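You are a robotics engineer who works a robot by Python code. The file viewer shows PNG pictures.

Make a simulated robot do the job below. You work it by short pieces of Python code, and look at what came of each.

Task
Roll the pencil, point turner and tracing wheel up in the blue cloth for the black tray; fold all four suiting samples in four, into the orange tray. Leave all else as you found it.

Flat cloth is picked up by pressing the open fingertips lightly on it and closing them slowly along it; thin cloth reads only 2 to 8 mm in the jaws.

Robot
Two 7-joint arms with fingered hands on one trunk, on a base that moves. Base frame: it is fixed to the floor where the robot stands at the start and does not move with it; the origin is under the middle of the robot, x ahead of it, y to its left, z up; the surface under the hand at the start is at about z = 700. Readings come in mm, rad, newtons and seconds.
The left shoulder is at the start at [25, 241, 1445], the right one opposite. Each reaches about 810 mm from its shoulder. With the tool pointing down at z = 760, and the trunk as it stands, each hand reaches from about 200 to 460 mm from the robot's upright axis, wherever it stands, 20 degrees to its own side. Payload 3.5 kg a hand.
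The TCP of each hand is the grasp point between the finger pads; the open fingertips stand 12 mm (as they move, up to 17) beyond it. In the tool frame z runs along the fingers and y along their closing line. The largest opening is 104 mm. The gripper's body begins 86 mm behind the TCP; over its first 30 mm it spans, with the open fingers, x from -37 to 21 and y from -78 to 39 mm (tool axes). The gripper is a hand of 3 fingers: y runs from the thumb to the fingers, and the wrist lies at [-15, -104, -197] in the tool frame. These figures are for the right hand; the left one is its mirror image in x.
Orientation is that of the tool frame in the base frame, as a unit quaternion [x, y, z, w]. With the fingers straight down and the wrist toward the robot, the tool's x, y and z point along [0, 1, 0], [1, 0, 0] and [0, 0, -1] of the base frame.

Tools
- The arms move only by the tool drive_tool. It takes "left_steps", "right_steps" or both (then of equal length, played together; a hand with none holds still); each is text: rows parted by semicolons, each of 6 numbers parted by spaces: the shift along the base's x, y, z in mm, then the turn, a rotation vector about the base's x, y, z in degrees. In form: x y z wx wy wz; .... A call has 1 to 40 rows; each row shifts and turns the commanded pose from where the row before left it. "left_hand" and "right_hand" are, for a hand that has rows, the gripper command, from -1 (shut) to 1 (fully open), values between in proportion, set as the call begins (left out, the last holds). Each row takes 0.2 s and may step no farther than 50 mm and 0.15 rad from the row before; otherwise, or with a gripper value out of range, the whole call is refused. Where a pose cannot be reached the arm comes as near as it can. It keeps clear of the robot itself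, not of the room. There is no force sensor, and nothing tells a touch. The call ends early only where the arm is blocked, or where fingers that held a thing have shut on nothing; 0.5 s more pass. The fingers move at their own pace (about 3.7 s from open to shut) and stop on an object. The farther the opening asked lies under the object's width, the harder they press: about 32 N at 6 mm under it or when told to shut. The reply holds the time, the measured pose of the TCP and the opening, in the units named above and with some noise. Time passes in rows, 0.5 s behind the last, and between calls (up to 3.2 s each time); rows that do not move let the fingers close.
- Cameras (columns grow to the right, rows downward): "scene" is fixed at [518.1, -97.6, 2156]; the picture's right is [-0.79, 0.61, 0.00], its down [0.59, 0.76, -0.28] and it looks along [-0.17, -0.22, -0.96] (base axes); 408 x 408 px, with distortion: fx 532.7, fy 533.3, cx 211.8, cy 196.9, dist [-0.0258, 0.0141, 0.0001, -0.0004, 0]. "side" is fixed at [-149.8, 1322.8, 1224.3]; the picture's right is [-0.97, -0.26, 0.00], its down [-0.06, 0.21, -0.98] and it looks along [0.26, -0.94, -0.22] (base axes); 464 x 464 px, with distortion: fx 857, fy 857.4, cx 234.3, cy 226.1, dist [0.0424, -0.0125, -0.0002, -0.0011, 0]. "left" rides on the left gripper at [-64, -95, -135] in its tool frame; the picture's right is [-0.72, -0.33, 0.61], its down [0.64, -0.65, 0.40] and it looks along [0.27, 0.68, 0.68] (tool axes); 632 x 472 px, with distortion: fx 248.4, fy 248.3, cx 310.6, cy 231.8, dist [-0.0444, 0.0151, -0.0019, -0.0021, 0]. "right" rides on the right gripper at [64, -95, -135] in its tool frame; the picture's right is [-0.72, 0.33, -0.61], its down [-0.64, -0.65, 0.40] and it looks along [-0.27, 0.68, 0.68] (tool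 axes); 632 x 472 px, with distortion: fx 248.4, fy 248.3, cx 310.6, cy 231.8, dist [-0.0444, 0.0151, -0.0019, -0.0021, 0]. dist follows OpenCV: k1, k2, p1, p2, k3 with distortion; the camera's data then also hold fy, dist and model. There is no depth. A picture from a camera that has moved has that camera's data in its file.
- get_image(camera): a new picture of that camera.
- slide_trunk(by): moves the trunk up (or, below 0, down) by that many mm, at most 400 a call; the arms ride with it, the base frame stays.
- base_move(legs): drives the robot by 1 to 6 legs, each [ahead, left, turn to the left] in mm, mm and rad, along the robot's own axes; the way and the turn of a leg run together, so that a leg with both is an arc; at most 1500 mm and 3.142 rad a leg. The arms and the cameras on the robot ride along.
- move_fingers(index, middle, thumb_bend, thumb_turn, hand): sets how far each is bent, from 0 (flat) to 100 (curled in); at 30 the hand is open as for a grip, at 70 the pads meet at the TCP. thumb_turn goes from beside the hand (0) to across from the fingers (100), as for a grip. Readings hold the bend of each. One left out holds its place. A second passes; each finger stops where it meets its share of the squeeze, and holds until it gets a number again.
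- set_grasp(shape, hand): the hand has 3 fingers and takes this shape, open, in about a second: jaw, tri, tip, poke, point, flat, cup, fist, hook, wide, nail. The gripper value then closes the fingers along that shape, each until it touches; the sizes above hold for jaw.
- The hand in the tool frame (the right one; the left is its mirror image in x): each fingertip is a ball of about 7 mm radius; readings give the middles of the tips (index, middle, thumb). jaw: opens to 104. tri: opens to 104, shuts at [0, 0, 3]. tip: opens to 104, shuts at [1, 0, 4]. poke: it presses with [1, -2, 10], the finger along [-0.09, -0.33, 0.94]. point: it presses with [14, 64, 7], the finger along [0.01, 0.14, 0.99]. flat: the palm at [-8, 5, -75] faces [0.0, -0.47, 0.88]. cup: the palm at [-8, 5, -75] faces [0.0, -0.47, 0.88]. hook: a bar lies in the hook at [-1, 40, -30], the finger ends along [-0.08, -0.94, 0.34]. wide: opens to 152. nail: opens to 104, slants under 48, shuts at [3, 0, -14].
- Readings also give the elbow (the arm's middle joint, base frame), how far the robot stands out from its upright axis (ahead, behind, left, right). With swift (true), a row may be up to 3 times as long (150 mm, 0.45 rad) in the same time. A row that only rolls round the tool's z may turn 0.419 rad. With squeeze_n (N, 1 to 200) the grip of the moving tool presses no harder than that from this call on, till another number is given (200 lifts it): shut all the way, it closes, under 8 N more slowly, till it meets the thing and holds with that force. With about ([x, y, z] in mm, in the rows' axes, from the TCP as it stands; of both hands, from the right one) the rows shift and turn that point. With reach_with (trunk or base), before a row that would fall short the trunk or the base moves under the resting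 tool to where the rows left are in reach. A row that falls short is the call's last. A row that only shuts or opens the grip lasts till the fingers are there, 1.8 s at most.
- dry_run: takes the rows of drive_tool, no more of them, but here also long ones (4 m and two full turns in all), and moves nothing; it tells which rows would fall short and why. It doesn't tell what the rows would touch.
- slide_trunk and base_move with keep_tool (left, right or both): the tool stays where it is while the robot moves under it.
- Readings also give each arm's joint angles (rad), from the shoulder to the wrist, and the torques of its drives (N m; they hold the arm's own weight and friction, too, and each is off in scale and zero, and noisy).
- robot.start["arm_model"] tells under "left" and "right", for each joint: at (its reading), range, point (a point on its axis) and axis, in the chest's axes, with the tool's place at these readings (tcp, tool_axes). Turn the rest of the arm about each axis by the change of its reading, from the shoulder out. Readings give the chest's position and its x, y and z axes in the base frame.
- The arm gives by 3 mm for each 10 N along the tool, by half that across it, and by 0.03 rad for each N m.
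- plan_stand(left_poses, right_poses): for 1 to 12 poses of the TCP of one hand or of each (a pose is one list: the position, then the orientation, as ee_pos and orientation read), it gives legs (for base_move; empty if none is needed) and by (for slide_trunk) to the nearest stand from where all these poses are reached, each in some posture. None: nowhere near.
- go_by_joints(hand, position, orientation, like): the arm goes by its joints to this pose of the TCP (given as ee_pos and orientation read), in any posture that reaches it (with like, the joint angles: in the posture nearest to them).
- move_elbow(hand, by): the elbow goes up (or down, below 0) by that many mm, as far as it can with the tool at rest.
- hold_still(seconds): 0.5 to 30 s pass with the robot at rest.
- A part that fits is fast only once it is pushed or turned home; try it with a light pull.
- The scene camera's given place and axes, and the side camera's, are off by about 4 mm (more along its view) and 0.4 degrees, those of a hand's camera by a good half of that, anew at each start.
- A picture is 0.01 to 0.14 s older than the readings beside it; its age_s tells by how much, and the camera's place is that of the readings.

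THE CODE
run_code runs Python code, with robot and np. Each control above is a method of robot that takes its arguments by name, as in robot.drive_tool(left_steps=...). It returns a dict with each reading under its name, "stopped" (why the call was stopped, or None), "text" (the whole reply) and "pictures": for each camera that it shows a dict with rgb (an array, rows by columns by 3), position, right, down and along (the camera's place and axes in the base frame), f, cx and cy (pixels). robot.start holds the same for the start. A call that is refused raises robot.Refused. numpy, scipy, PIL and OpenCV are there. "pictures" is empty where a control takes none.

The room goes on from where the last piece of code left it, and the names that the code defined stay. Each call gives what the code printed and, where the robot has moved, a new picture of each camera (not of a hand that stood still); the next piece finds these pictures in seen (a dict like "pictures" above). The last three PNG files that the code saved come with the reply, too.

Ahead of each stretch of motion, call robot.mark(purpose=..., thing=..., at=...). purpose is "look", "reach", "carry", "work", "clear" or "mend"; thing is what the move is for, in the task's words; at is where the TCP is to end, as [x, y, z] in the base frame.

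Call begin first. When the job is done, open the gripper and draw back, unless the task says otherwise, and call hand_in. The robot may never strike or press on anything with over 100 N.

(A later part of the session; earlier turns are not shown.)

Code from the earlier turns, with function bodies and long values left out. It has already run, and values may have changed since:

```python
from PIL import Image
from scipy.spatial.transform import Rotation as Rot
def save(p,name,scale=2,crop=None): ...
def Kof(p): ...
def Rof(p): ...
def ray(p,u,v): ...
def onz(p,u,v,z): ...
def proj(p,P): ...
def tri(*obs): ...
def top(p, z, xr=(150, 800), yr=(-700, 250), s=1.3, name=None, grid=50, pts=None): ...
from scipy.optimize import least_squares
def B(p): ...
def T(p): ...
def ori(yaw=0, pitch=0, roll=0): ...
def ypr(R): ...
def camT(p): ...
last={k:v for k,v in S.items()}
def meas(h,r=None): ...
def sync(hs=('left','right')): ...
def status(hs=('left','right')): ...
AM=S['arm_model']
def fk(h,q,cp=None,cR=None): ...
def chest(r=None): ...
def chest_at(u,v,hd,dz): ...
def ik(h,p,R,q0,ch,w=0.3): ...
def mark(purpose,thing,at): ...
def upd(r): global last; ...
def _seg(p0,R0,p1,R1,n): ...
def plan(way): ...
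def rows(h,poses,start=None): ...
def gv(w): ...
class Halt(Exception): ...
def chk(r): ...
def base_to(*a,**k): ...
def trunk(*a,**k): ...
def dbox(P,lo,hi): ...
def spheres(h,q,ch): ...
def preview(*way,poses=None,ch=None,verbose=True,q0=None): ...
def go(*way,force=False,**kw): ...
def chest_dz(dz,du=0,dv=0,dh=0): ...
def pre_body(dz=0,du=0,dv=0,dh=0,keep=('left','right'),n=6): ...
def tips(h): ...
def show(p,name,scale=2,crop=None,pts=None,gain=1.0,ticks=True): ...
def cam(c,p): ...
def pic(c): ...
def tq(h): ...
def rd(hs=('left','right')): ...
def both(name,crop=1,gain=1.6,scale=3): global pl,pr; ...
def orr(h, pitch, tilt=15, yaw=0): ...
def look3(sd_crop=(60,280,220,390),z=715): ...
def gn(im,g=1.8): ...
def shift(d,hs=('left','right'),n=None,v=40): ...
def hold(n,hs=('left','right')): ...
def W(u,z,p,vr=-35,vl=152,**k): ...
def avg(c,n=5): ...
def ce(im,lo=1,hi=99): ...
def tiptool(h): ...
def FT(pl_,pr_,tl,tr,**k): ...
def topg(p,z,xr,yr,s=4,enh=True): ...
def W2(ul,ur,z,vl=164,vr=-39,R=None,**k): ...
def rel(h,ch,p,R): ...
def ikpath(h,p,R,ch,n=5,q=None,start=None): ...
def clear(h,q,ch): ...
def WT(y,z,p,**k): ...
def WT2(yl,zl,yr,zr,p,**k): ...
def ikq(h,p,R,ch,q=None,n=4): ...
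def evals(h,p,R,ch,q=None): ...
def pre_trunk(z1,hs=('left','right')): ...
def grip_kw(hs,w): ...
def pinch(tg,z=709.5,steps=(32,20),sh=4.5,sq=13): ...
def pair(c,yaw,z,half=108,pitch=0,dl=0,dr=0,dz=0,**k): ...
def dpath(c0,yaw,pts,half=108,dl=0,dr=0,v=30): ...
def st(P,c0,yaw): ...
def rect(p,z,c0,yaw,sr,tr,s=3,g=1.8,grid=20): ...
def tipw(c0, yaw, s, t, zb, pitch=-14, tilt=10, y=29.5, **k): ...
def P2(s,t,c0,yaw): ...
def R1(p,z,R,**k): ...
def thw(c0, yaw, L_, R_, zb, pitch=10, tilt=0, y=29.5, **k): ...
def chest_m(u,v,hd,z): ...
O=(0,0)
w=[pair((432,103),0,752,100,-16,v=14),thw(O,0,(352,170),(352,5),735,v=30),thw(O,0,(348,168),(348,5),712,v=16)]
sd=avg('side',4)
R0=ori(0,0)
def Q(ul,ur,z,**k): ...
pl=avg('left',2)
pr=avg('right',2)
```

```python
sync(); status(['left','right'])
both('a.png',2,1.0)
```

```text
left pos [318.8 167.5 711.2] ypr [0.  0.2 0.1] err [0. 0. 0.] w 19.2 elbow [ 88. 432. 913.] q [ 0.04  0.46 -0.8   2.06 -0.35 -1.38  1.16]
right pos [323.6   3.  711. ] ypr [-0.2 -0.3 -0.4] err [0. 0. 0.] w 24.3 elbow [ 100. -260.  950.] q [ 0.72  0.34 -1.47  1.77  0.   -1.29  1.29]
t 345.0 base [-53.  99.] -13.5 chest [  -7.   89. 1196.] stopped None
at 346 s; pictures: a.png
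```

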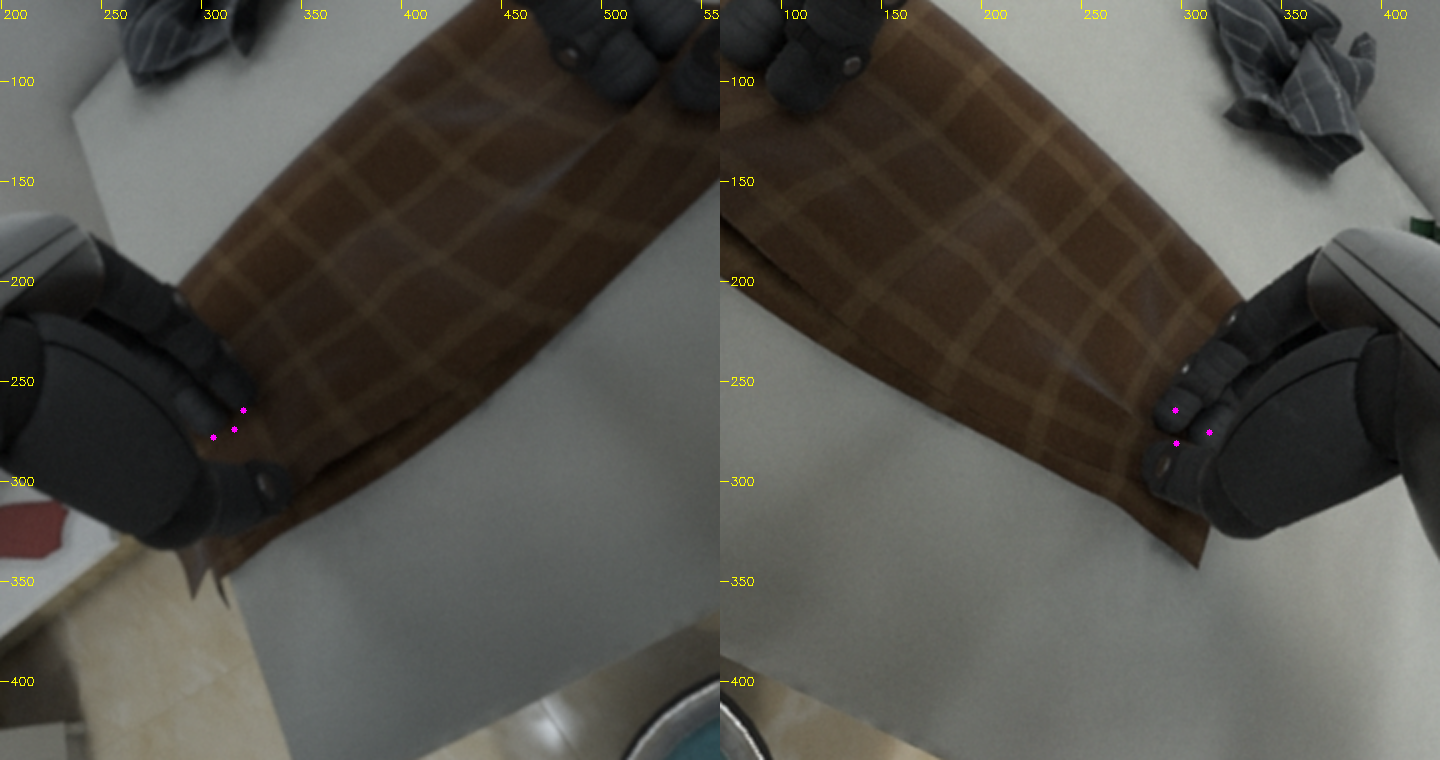

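```python
import datetime; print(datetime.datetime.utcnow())
mark('clear','brown suiting sample',(319,168,750))
go(dict(left=([319,168,720],None),right=([324,3,720],None),n=2),dict(left=([319,175,755],None),right=([324,3,755],None),n=2))
status(['left','right'])
both('a.png',1,1.3,2)
```

```text
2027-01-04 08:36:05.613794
!! t: 346.3
left_ee_pos: [344.0, 107.2, 713.2]
left_orientation: [0.768, 0.64, 0.002, 0.001]
left_width: 23.2
left_shape: jaw
left_bend: [60.0, 61.0, 62.0, 100.0]
left_fingertips: [[-6.2, 20.5, 4.3], [10.8, 18.9, 3.5], [0.2, -21.2, 3.8]]
left_joint angles: [0.04, 0.461, -0.801, 2.07, -0.349, -1.386, 1.161]
left_joint torques: [2.6, 1.76, 1.24, 5.0, -0.45, 0.17, 0.05]
left_elbow: [165.0, 410.0, 913.0]
right_ee_pos: [319.1, -54.8, 713.0]
right_orientation: [0.769, 0.639, -0.003, -0.001]
right_width: 11.1
right_shape: jaw
right_bend: [67.0, 67.0, 66.0, 100.0]
right_fingertips: [[5.9, 12.2, 4.1], [-1
left pos [319.  167.5 713.2] ypr [0.  0.2 0.1] err [ -0.   -7.5 -41.8] w 23.2 elbow [ 88. 433. 913.] q [ 0.04  0.46 -0.8   2.07 -0.35 -1.39  1.16]
right pos [323.8   3.7 713. ] ypr [-0.2 -0.3 -0.2] err [ -0.2   0.7 -42. ] w 11.1 elbow [ 100. -260.  950.] q [ 0.72  0.34 -1.47  1.78  0.01 -1.3   1.28]
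t 346.3 base [-53.  99.] -13.5 chest [  -7.   89. 1196.] stopped stopped in row 1 (left hand): the held thing left the tool; the commanded pose is now the measured one
Traceback (most recent call last):
  File "code135", line 3, in <module>
    go(dict(left=([319,168,720],None),right=([324,3,720],None),n=2),dict(left=([319,175,755],None),right=([324,3,755],None),n=2))
    ~~^^^^^^^^^^^^^^^^^^^^^^^^^^^^^^^^^^^^^^^^^^^^^^^^^^^^^^^^^^^^^^^^^^^^^^^^^^^^^^^^^^^^^^^^^^^^^^^^^^^^^^^^^^^^^^^^^^^^^^^^^^^
  File "code7", line 44, in go
    if r['stopped'] or 'fell short' in r['text'] or 'falls short' in r['text']: raise Halt(r['stopped'] or 'short')
                                                                                ^^^^^^^^^^^^^^^^^^^^^^^^^^^^^^^^^^^
Halt: stopped in row 1 (left hand): the held thing left the tool; the commanded pose is now the measured one
at 346 s; pictures: scene, right, left, side
```

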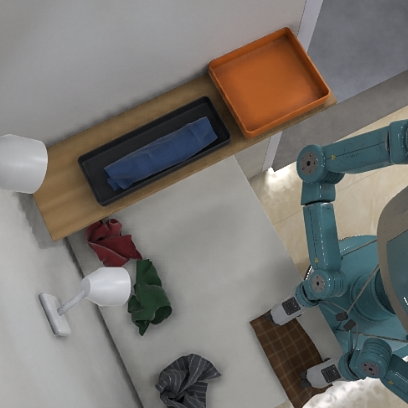

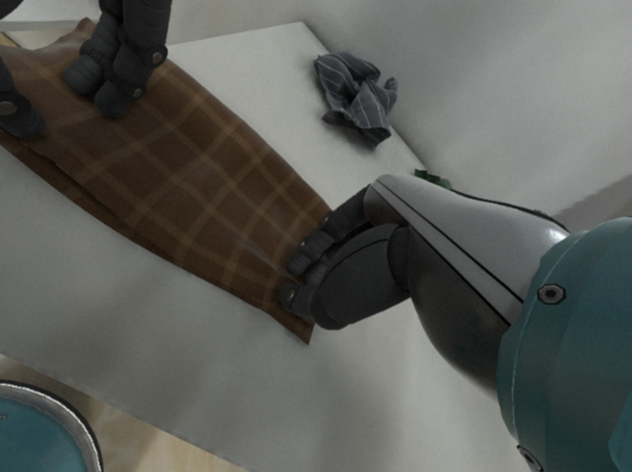

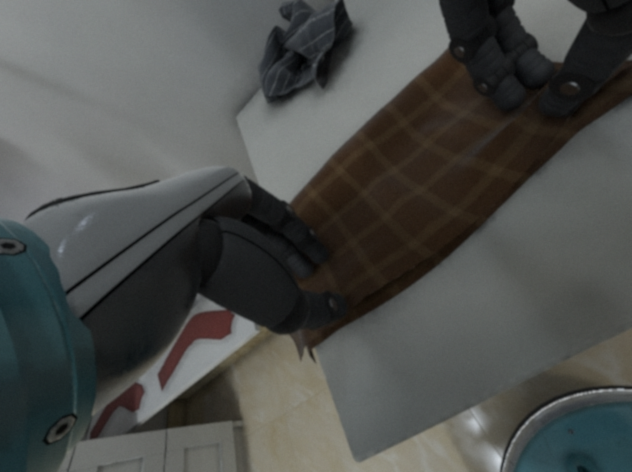

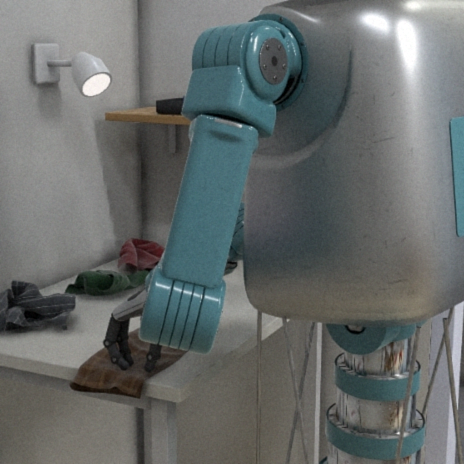

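```python
sync()
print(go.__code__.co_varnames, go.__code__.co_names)
go(dict(left=([319,168,722],None),right=([324,3,722],None),n=2),dict(left=([319,175,755],None),right=([324,3,755],None),n=2),L=24,R=24)
status(['left','right'])
both('a.png',1,1.3,2)
```

```text
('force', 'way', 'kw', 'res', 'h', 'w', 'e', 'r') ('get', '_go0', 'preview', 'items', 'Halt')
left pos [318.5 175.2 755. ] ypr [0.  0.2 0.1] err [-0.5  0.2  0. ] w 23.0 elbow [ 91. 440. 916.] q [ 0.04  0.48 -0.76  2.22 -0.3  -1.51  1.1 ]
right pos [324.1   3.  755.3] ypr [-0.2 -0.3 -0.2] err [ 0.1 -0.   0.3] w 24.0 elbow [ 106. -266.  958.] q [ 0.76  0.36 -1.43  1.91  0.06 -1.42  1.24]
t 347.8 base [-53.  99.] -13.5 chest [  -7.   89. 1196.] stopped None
at 348 s; pictures: scene, right, left, side, a.png
```

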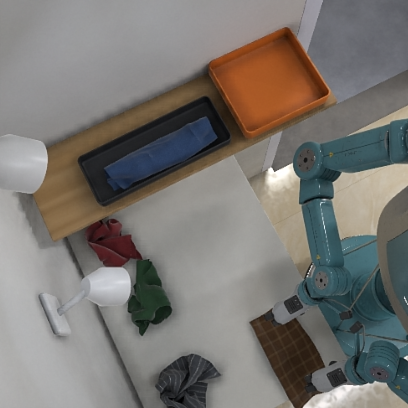

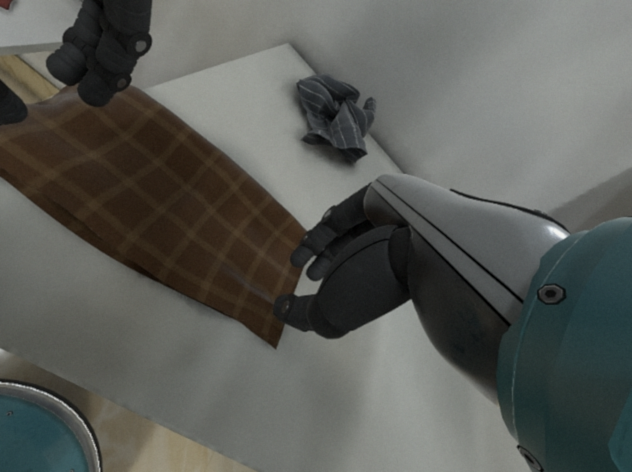

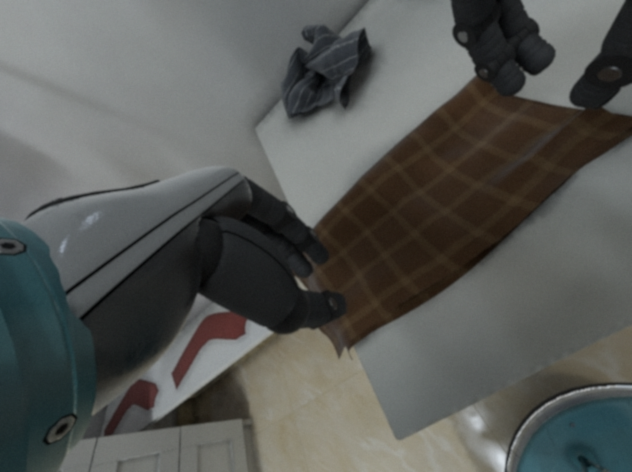

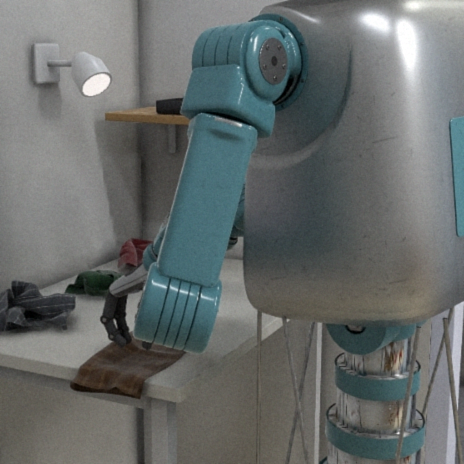

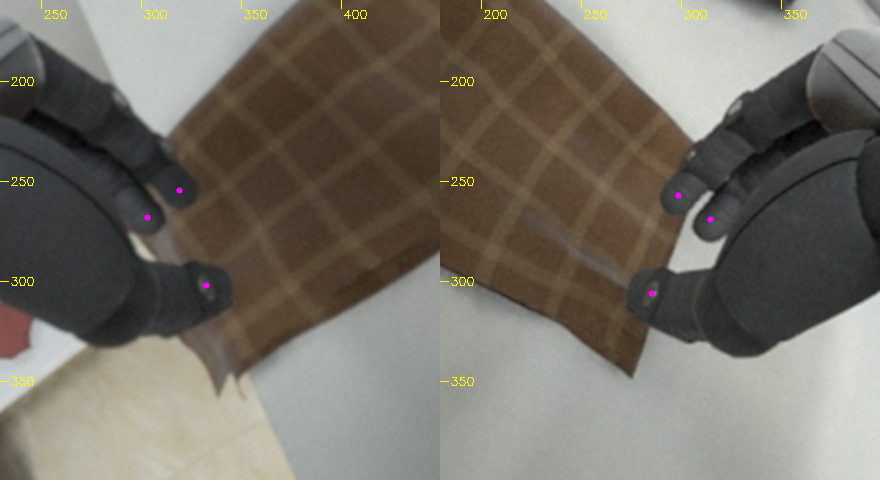

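```python
from PIL import Image
import cv2
ps=avg('side',8); pl=avg('left',5); pr=avg('right',5); pc=avg('scene',6)
a=topg(pl,702,(260,450),(-60,260),3); b=topg(pr,702,(260,450),(-60,260),3)
print(type(a), getattr(a,'shape',None), getattr(a,'size',None))
A=np.array(a);Bb=np.array(b)
Image.fromarray(np.vstack([A,Bb])).save('t.png')
show(ps,'s.png',8,(55,310,205,420),gain=1.5)
```

```text
<class 'numpy.ndarray'> (570, 960, 3) 1641600
at 348 s; pictures: t.png, s.png
```

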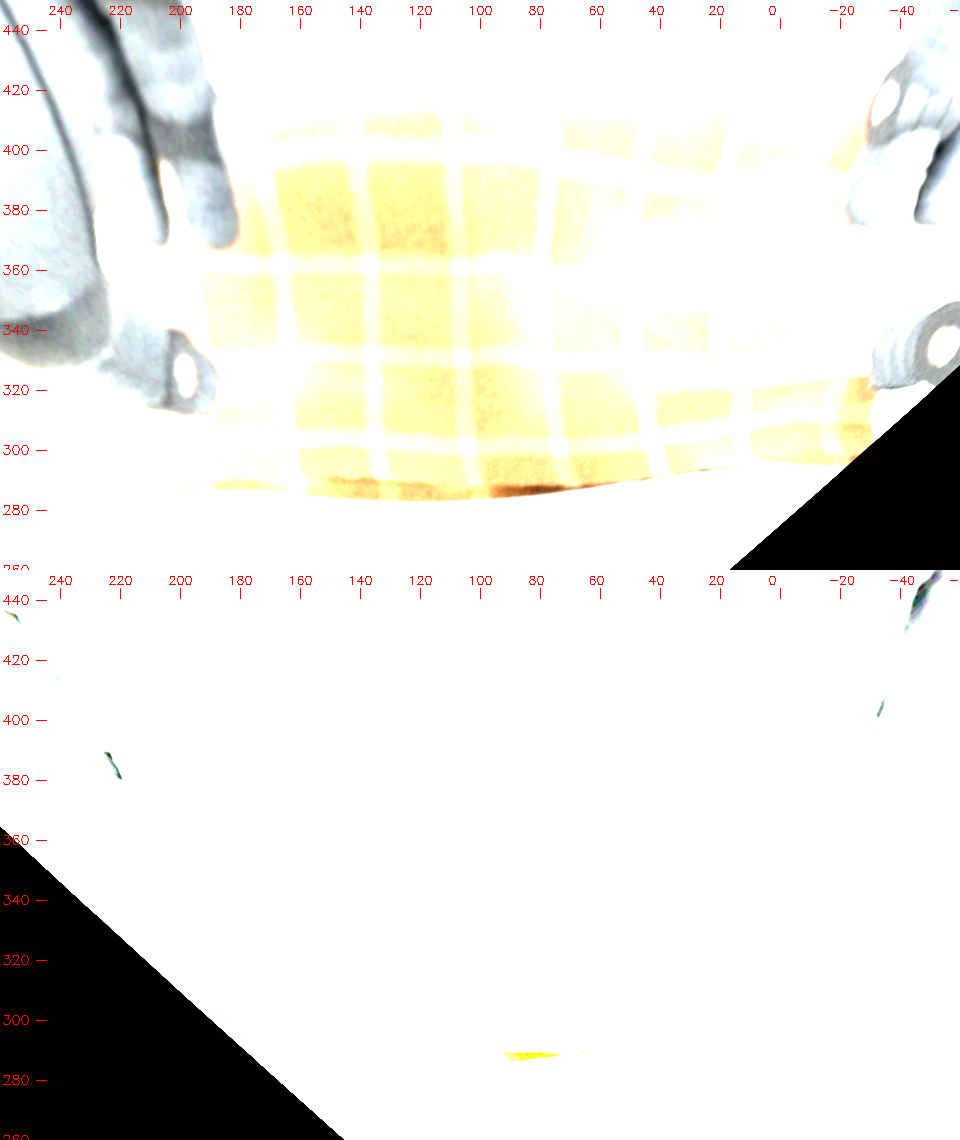

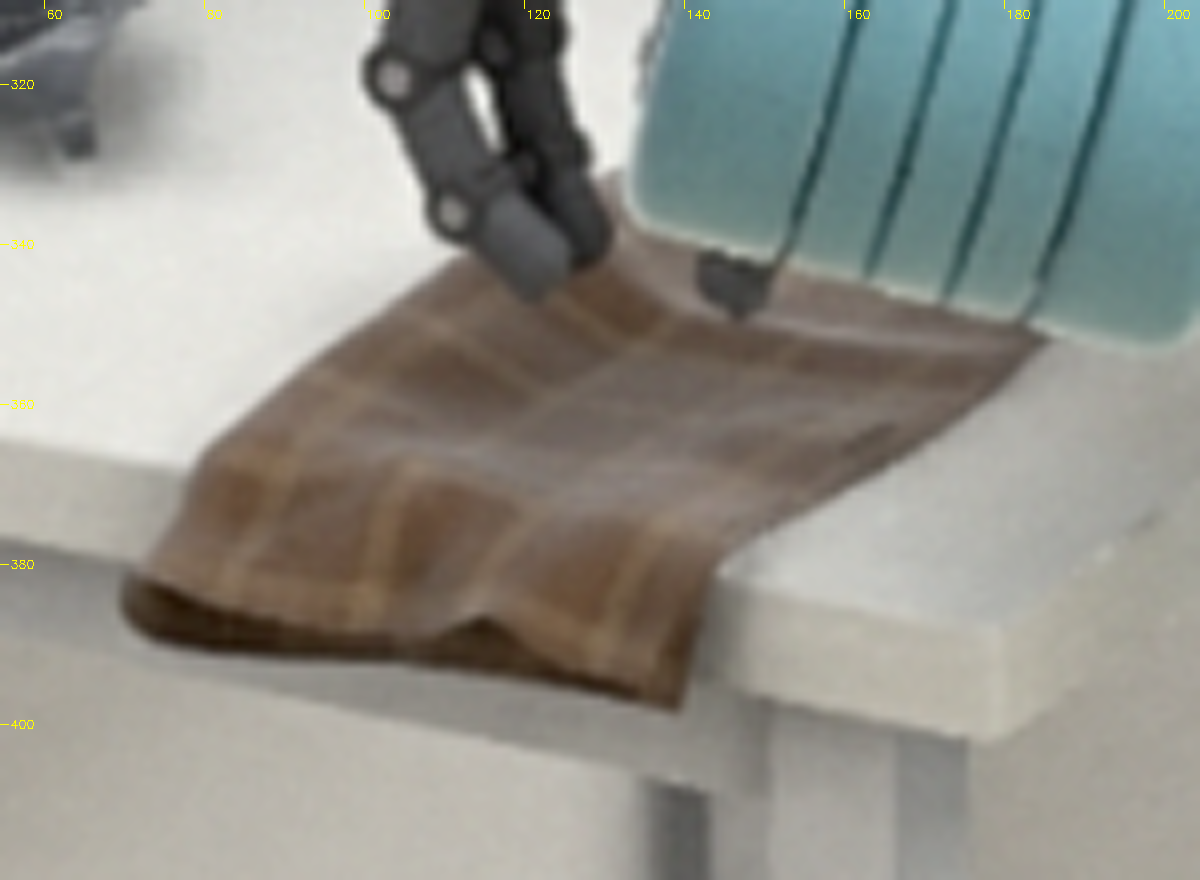

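```python
a=rect(pl,702,(0,0),0,(260,450),(-60,260),3,1.3); b=rect(pr,702,(0,0),0,(260,450),(-60,260),3,1.3)
Image.fromarray(np.vstack([np.array(a),np.array(b)])).save('t.png')
show(pl,'l.png',8,(290,290,400,390),gain=1.5)
show(pr,'r.png',6,(0,40,160,200),gain=1.5)
```

```text
at 348 s; pictures: t.png, l.png, r.png
```

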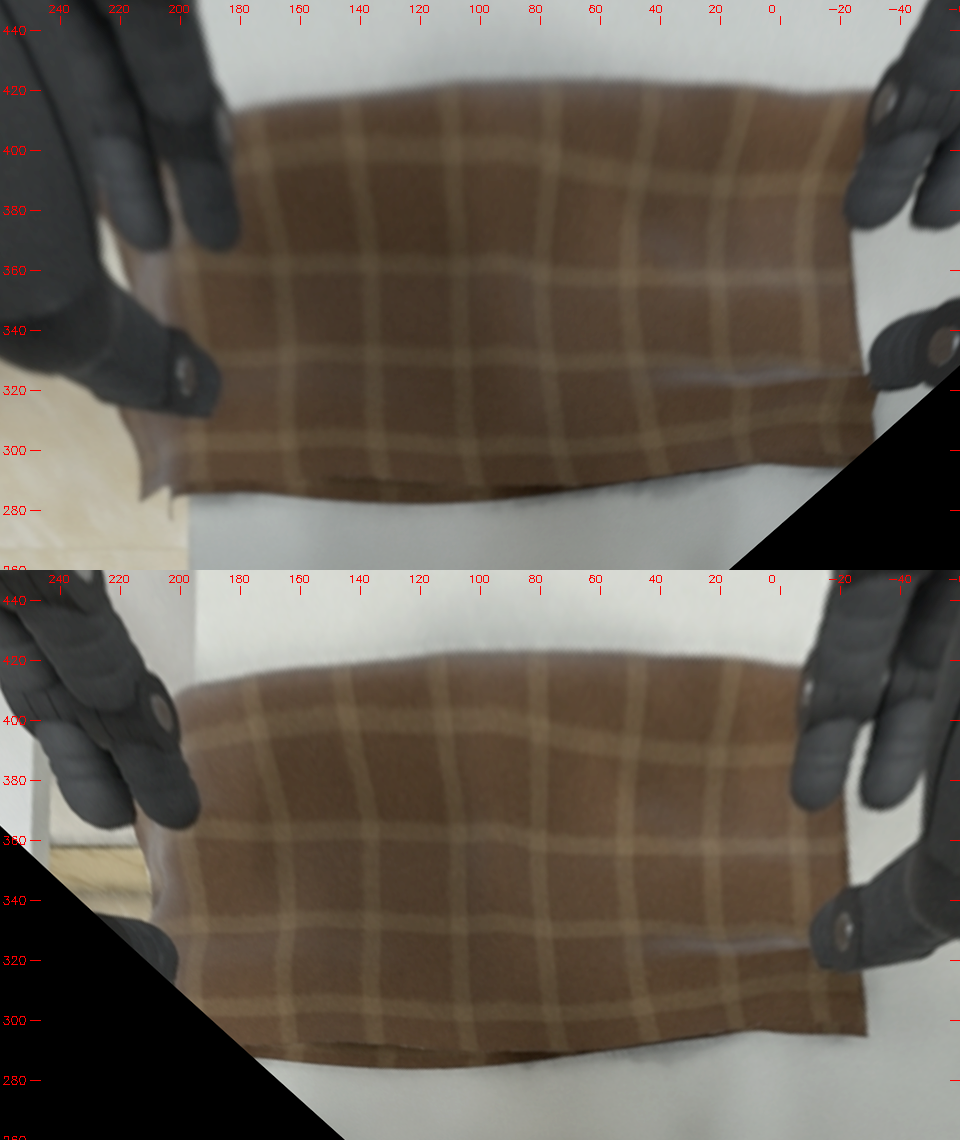

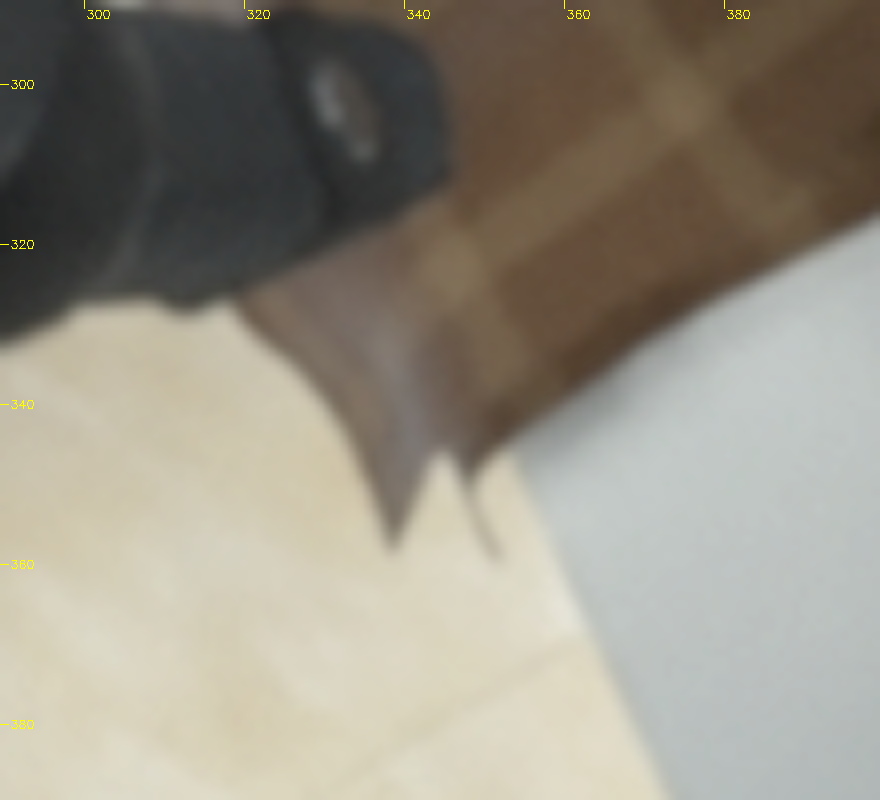

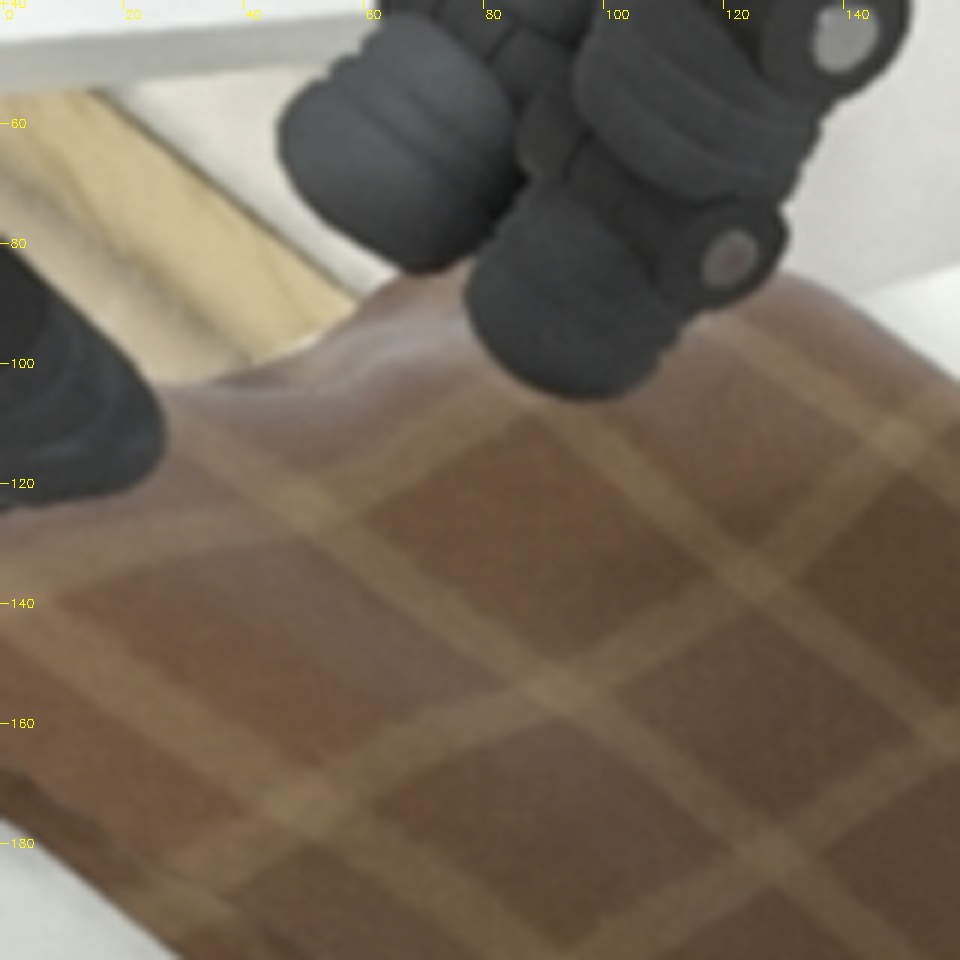

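```python
print('bottom near corner',tri((pl,352,360),(ps,139.5,398)))
print('top near corner',tri((pl,338.5,358),(ps,135,395.5)))
print('edge pt',tri((pl,353,345),(ps,144.5,378.5)))
# side rays at planes v=const
def onv(p,x,y,v):
    a=np.array(onz(p,x,y,700.));b=np.array(onz(p,x,y,650.)); t=(v-a[1])/(b[1]-a[1]); return a+t*(b-a)
for nm,xy in [('fold end',(70,384)),('bot mid',(105,392.5)),('top mid',(105,389)),('bot far',(80,390.5)),('top far',(85,385.5)),('ridge',(115,386.5)),('tab edge',(105,373))]:
    print(nm,[np.round(onv(ps,*xy,v)) for v in (205,215,225)])
```

```text
bottom near corner (array([285.2, 216.2, 677.3]), [1.9, 1.9])
top near corner (array([289.7, 223.7, 684. ]), [0.9, 0.9])
edge pt (array([286.9, 197.9, 702.3]), [1.8, 1.8])
fold end [array([427., 205., 672.]), array([419., 215., 677.]), array([412., 225., 682.])]
bot mid [array([359., 205., 669.]), array([352., 215., 674.]), array([345., 225., 680.])]
top mid [array([359., 205., 675.]), array([352., 215., 680.]), array([345., 225., 686.])]
bot far [array([408., 205., 664.]), array([400., 215., 669.]), array([393., 225., 674.])]
top far [array([397., 205., 674.]), array([390., 215., 679.]), array([383., 225., 685.])]
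ridge [array([340., 205., 683.]), array([333., 215., 688.]), array([326., 225., 693.])]
tab edge [array([358., 205., 703.]), array([351., 215., 708.]), array([344., 225., 712.])]
at 348 s; pictures: none, as the robot has not moved
```

```python
def tcp_from_thumb(th,R,op):
    M=R.as_matrix() if hasattr(R,'as_matrix') else R
    return np.array(th,float)-M@np.array([0,-(op/2+7.5),3.])
print(type(ori(0,0)))
ch=chest(); print(ch)
for yaw in (-90,-80,-70):
  for p in (45,52,60):
    R=ori(yaw,p); t=tcp_from_thumb([350,206,657],R,70)
    print(yaw,p,np.round(t),evals('left',t,R,ch))
```

```text
<class 'scipy.spatial.transform._rotation.Rotation'>
(array([  -7.03539831,   89.29699419, 1195.7       ]), array([[ 0.96350393,  0.23296662,  0.13197172],
       [-0.23086181,  0.97253221, -0.03159565],
       [-0.1357    ,  0.        ,  0.9908    ]]))
-90 45 [350. 178. 689.] l e0 ext534 m0.93@5 c(39, 'table', 14) el[199. 470. 966.]
-90 52 [350. 182. 692.] l e0 ext555 m0.70@5 c(44, 'table', 14) el[193. 446. 948.]
-90 60 [350. 187. 695.] l e0 ext580 m0.37@3 c(50, 'table', 14) el[210. 393. 936.]
-80 45 [355. 178. 689.] l e0 ext517 m1.08@5 c(39, 'table', 14) el[157. 481. 954.]
-80 52 [354. 183. 692.] l e0 ext537 m0.87@5 c(43, 'table', 14) el[151. 459. 938.]
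-80 60 [353. 188. 695.] l e30 ext529 m0.00@2 c(50, 'table', 14) el[ 279.  424. 1003.]
-70 45 [360. 180. 689.] l e0 ext501 m1.04@1 c(38, 'table', 14) el[113. 479. 940.]
-70 52 [358. 184. 692.] l e0 ext521 m0.94@1 c(42, 'table', 14) el[106. 457. 926.]
-70 60 [356. 188. 695.] l e0 ext546 m0.73@5 c(47, 'table', 14) el[110. 426. 913.]
at 348 s; pictures: none, as the robot has not moved
```

```python
RL=ori(-90,50)
pre=tcp_from_thumb([350,248,657],RL,70); print(pre)
way=[dict(left=([345,228,745],RL),right=([335,-150,765],ori(45,0)),v=35),dict(left=(pre,RL),v=25)]
res=preview(*way)
```

```text
[350.         222.97965992 691.48525166]
left 17 rows; clearance (75, 'table', 14, 16) ik err 0.0 end elbow [189. 462. 954.] q [ 0.4   0.66 -0.89  0.8  -0.38  1.36  0.73] ext 557
right 17 rows; clearance (-70, 'shelf', 5, 11) ik err 0.0 end elbow [  69. -399. 1064.] q [ 1.04  0.89 -1.51  1.83  1.05 -0.6  -0.01] ext 400
at 348 s; pictures: none, as the robot has not moved
```

```python
for p,y in [([335,-120,750],0),([335,-120,750],20),([400,-120,750],0),([420,-110,750],20),([360,-130,745],-15),([450,-100,750],30)]:
    print(p,y); preview(dict(right=(p,ori(y,0)),v=30))
```

```text
[335, -120, 750] 0
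right 5 rows; clearance (-6, 'shelf', 4, 4) ik err 0.0 end elbow [  43. -341.  975.] q [ 0.63  0.67 -1.17  1.97  0.17 -1.17  1.02] ext 369
[335, -120, 750] 20
right 5 rows; clearance (-25, 'shelf', 4, 4) ik err 0.0 end elbow [  42. -361.  994.] q [ 0.68  0.75 -1.18  1.93  0.42 -0.92  0.62] ext 377
[400, -120, 750] 0
right 5 rows; clearance (-5, 'shelf', 5, 4) ik err 0.0 end elbow [  89. -321.  982.] q [ 0.77  0.55 -1.18  1.74  0.28 -1.1   0.95] ext 419
[420, -110, 750] 20
right 5 rows; clearance (-19, 'shelf', 5, 4) ik err 0.0 end elbow [ 106. -324.  996.] q [ 0.85  0.55 -1.2   1.6   0.58 -0.87  0.49] ext 445
[360, -130, 745] -15
right 5 rows; clearance (-1, 'shelf', 5, 4) ik err 0.0 end elbow [  71. -326.  976.] q [ 0.71  0.59 -1.23  1.87  0.12 -1.3   1.28] ext 391
[450, -100, 750] 30
right 6 rows; clearance (-17, 'shelf', 5, 5) ik err 0.0 end elbow [ 134. -309. 1007.] q [ 0.95  0.47 -1.24  1.41  0.83 -0.78  0.16] ext 479
at 348 s; pictures: none, as the robot has not moved
```

```python
def qnow(h): return np.array(last[h+'_joint angles'])
ch=chest()
o=fk('right',qnow('right'),*ch); print([np.round(x) if np.ndim(x)<2 else np.round(x) for x in o])
print(spheres('right',qnow('right'),ch))
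```

```text
[array([324.,   3., 755.]), array([[ 0.,  1., -0.],
       [ 1., -0., -0.],
       [-0., -0., -1.]]), array([[ -28.,  -84., 1193.],
       [ -44., -149., 1193.],
       [  -3., -192., 1124.],
       [ 106., -267.,  957.],
       [ 154., -188.,  941.],
       [ 220.,  -11.,  953.],
       [ 253.,  -11.,  909.]])]
[[ -43.79379084 -149.21423816 1192.986        70.        ]
 [ -13.78162662 -172.69078011 1145.87261836   58.        ]
 [  16.2305376  -196.16732207 1098.75923672   58.        ]
 [  46.24270182 -219.64386403 1051.64585509   58.        ]
 [  76.25486604 -243.12040599 1004.53247345   58.        ]
 [ 106.26703026 -266.59694794  957.41909181   70.        ]
 [ 123.38155455 -228.26478583  956.7502631    45.        ]
 [ 142.7780154  -184.82166877  955.99225722   45.        ]
 [ 162.17447626 -141.37855171  955.23425134   45.        ]
 [ 181.57093711  -97.93543465  954.47624546   45.        ]
 [ 200.96739797  -54.49231759  953.71823959   45.        ]
 [ 220.36385882  -11.04920053  952.96023371   55.        ]
 [ 249.57751128  -11.16763553  906.48685349   45.        ]
 [ 294.41596143   -4.35377776  870.2494373    36.        ]
 [ 334.3101688     3.49860545  845.03409562   30.        ]
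 [ 229.66232973   67.83820221  890.3843761    22.        ]]
at 348 s; pictures: none, as the robot has not moved
```

```python
def tuck_q(h,q,dz,ch):
    p0,R0_,pts=fk(h,q,*ch); zt=pts[3][2]+dz
    q=q.copy()
    for zz in np.linspace(pts[3][2],zt,8)[1:]:
        def f(x):
            p,R,P=fk(h,x,*ch)
            return np.r_[p-p0, 300*Rot.from_matrix(R@R0_.T).as_rotvec(), 0.5*(P[3][2]-zz), 0.5*(x-q)]
        q=least_squares(f,q).x
    return q
for dz in (-25,-45):
    qt=tuck_q('right',qnow('right'),dz,ch); print(dz,np.round(qt,2),np.round(fk('right',qt,*ch)[2][3]))
    preview(dict(right=([335,-125,755],ori(10,0)),v=30),q0=dict(right=qt))
    preview(dict(right=([335,-125,755],ori(10,0)),v=30),dict(right=([352,85,740],ori(85,0)),v=30),q0=dict(right=qt))
preview(dict(right=([335,-125,755],ori(-10,0)),v=30),dict(right=([352,85,740],ori(85,0)),v=30))
preview(dict(right=([330,-105,750],ori(-10,0)),v=30))
preview(dict(right=([330,-105,750],ori(0,0,-20)),v=30))
preview(dict(right=([330,-105,750],ori(0,0,20)),v=30))
print(AM['right'].keys() if hasattr(AM['right'],'keys') else AM['right'])
```

```text
-25 [ 0.59  0.32 -1.25  1.91 -0.02 -1.42  1.07] [  74. -249.  932.]
right 5 rows; clearance (12, 'shelf', 4, 4) ik err 0.0 end elbow [  16. -332.  959.] q [ 0.47  0.65 -0.93  1.97  0.29 -1.09  0.64] ext 368
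right 16 rows; clearance (12, 'shelf', 4, 4) ik err 0.0 end elbow [ 176. -224.  999.] q [ 0.99  0.17 -1.43  1.32  1.31 -0.89 -0.74] ext 493
-45 [ 0.44  0.26 -1.08  1.91 -0.1  -1.41  0.9 ] [  43. -224.  912.]
right 5 rows; clearance (45, 'shelf', 4, 4) ik err 0.0 end elbow [  -4. -303.  935.] q [ 0.34  0.55 -0.74  1.97  0.27 -1.13  0.47] ext 368
right 16 rows; clearance (45, 'shelf', 4, 4) ik err 0.0 end elbow [ 162. -216.  981.] q [ 0.9   0.15 -1.29  1.32  1.21 -0.99 -0.78] ext 493
right 18 rows; clearance (-4, 'shelf', 5, 4) ik err 0.0 end elbow [ 191. -230. 1020.] q [ 1.1   0.17 -1.58  1.32  1.42 -0.79 -0.71] ext 493
right 4 rows; clearance (5, 'shelf', 5, 3) ik err 0.0 end elbow [  58. -326.  969.] q [ 0.66  0.6  -1.25  1.98  0.07 -1.34  1.24] ext 367
right 4 rows; clearance (10, 'shelf', 5, 3) ik err 0.0 end elbow [ 104. -301.  977.] q [ 0.82  0.48 -1.48  1.91  0.   -1.56  1.09] ext 382
right 4 rows; clearance (-21, 'shelf', 4, 3) ik err 0.0 end elbow [  19. -366.  991.] q [ 0.59  0.79 -1.13  1.93  0.4  -0.77  1.07] ext 378
dict_keys(['at', 'range', 'point', 'axis', 'slides', 'tcp', 'tool_axes'])
at 348 s; pictures: none, as the robot has not moved
```

```python
mark('reach','brown suiting sample',pre)
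upd(robot.move_elbow(hand='right',by=-35)); sync()
way=[dict(left=([345,228,745],RL),right=([335,-122,755],ori(10,0)),v=35),dict(left=(pre,RL),v=25)]
go(*way,L=70,R=34)
status()
pl=avg('left',4); ps=avg('side',6)
show(pl,'l.png',4,(200,150,450,390),gain=1.4); show(ps,'s.png',6,(20,290,220,440),gain=1.5)
```

```text
left pos [349.3 223.2 691.8] ypr [-89.9  50.2  -0.3] err [-0.7  0.3  0.3] w 72.4 elbow [175. 452. 943.] q [ 0.33  0.59 -0.63  0.79 -0.61  1.42  0.81]
right pos [ 335.8 -121.9  755.3] ypr [ 9.8 -0.   0. ] err [0.8 0.1 0.3] w 33.5 elbow [  32. -346.  976.] q [ 0.58  0.69 -1.07  1.97  0.29 -1.07  0.76]
t 352.8 base [-53.  99.] -13.5 chest [  -7.   89. 1196.] stopped None
at 353 s; pictures: scene, right, left, side, l.png, s.png
```

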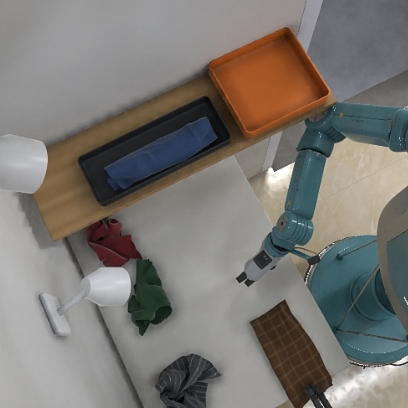

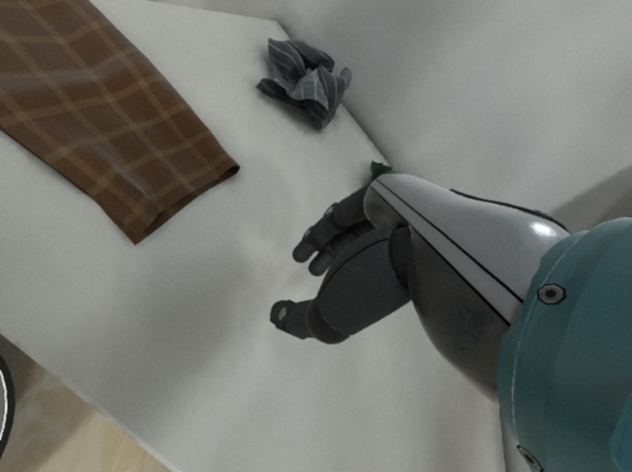

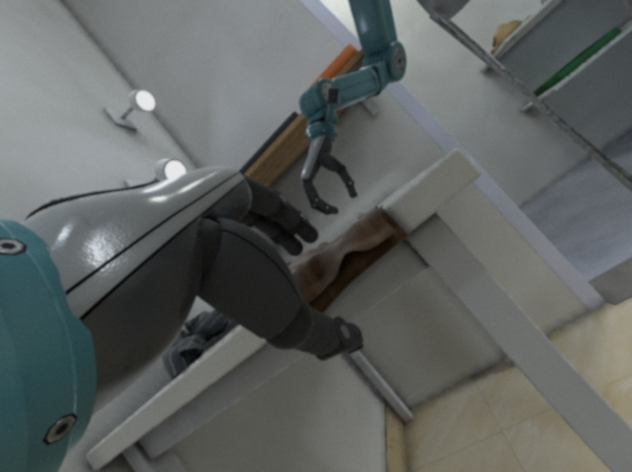

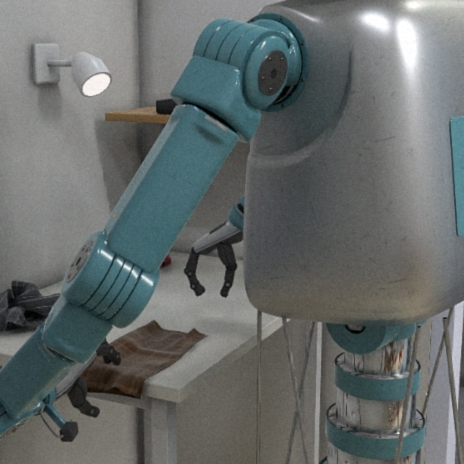

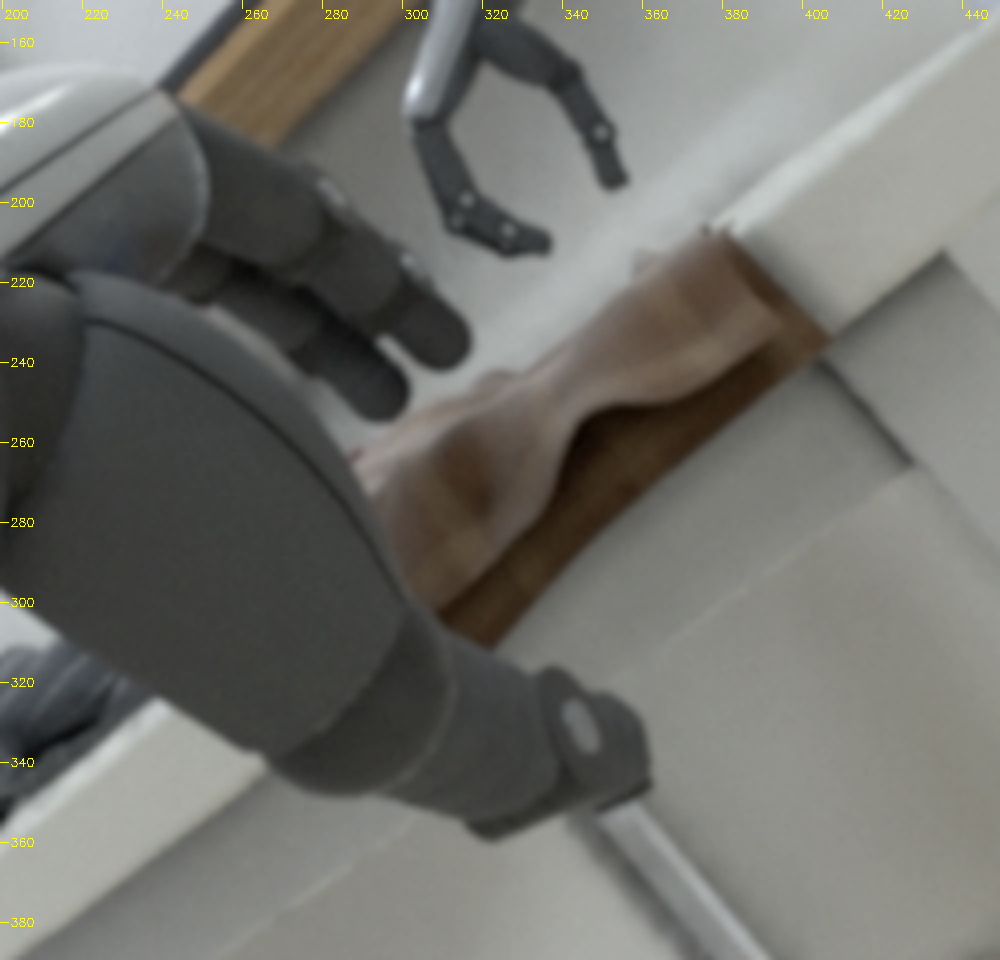

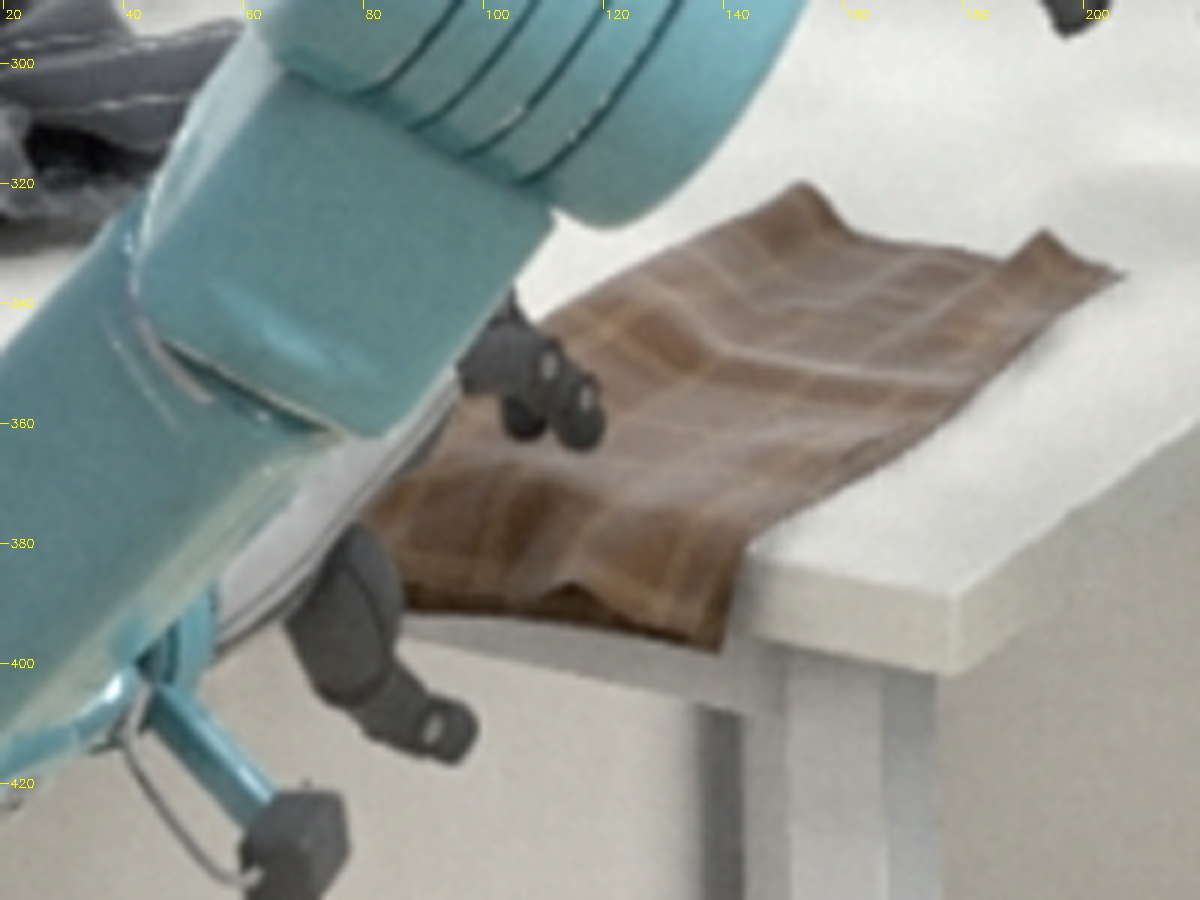

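```python
print('corner',tri((pl,406.5,235),(ps,139.5,398)))
print('tab corner bot',tri((pl,479.5,174),(ps,178,402)), 'top',tri((pl,457,149),(ps,178,388.5)))
for xy in [(350,281),(335,298),(323,312)]:
    print(xy,[np.round(onv(pl,*xy,v),1) for v in (205,215,225)])
for xy in [(112,393),(105,392.5),(95,392)]:
    print(xy,[np.round(onv(ps,*xy,v),1) for v in (205,215,225)])
print(np.round(tips('left'),1)); print(clear('right',qnow('right'),chest()), last['right_joint torques'])
```

```text
corner (array([285.6, 218.5, 678.3]), [0.7, 0.7])
tab corner bot (array([225.4, 204.3, 677.6]), [0.5, 0.5]) top (array([225.2, 204. , 699.4]), [0.7, 0.7])
(350, 281) [array([338.5, 205. , 673.9]), array([335.6, 215. , 675.7]), array([332.6, 225. , 677.5])]
(335, 298) [array([356.6, 205. , 670.5]), array([352.7, 215. , 672.5]), array([348.8, 225. , 674.4])]
(323, 312) [array([372. , 205. , 667.4]), array([367.2, 215. , 669.5]), array([362.5, 225. , 671.6])]
(112, 393) [array([345.7, 205. , 670.9]), array([338.9, 215. , 676.1]), array([332. , 225. , 681.2])]
(105, 392.5) [array([359.1, 205. , 669.3]), array([352.1, 215. , 674.5]), array([345.1, 225. , 679.7])]
(95, 392) [array([378.4, 205. , 666.6]), array([371.2, 215. , 671.8]), array([364.1, 225. , 677. ])]
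[[343.5 193.2 721.4]
 [360.8 193.5 721.3]
 [349.4 248.8 657.3]]
(-8, 'shelf', 4) [7.93, 3.21, 4.23, 4.93, -0.13, 0.22, 0.17]
at 353 s; pictures: none, as the robot has not moved
```

```python
mark('reach','brown suiting sample',(350,205,710))
f=lambda th: (tcp_from_thumb(th,RL,72),RL)
go(dict(left=f([351,198,657]),v=18),dict(left=f([351,208,671]),n=2),dict(left=f([351,208,701]),n=3))
status(['left'])
pl=avg('left',4); ps=avg('side',6)
show(pl,'l.png',4,(230,190,480,430),gain=1.4); show(ps,'s.png',6,(20,290,220,440),gain=1.5)
```

```text
left pos [350.2 182.6 737.1] ypr [-89.9  50.1  -0.3] err [-0.8  0.3  0.8] w 68.3 elbow [158. 480. 954.] q [ 0.24  0.68 -0.62  1.18 -0.6   1.17  0.96]
t 354.8 base [-53.  99.] -13.5 chest [  -7.   89. 1196.] stopped None
at 355 s; pictures: scene, left, side, l.png, s.png
```

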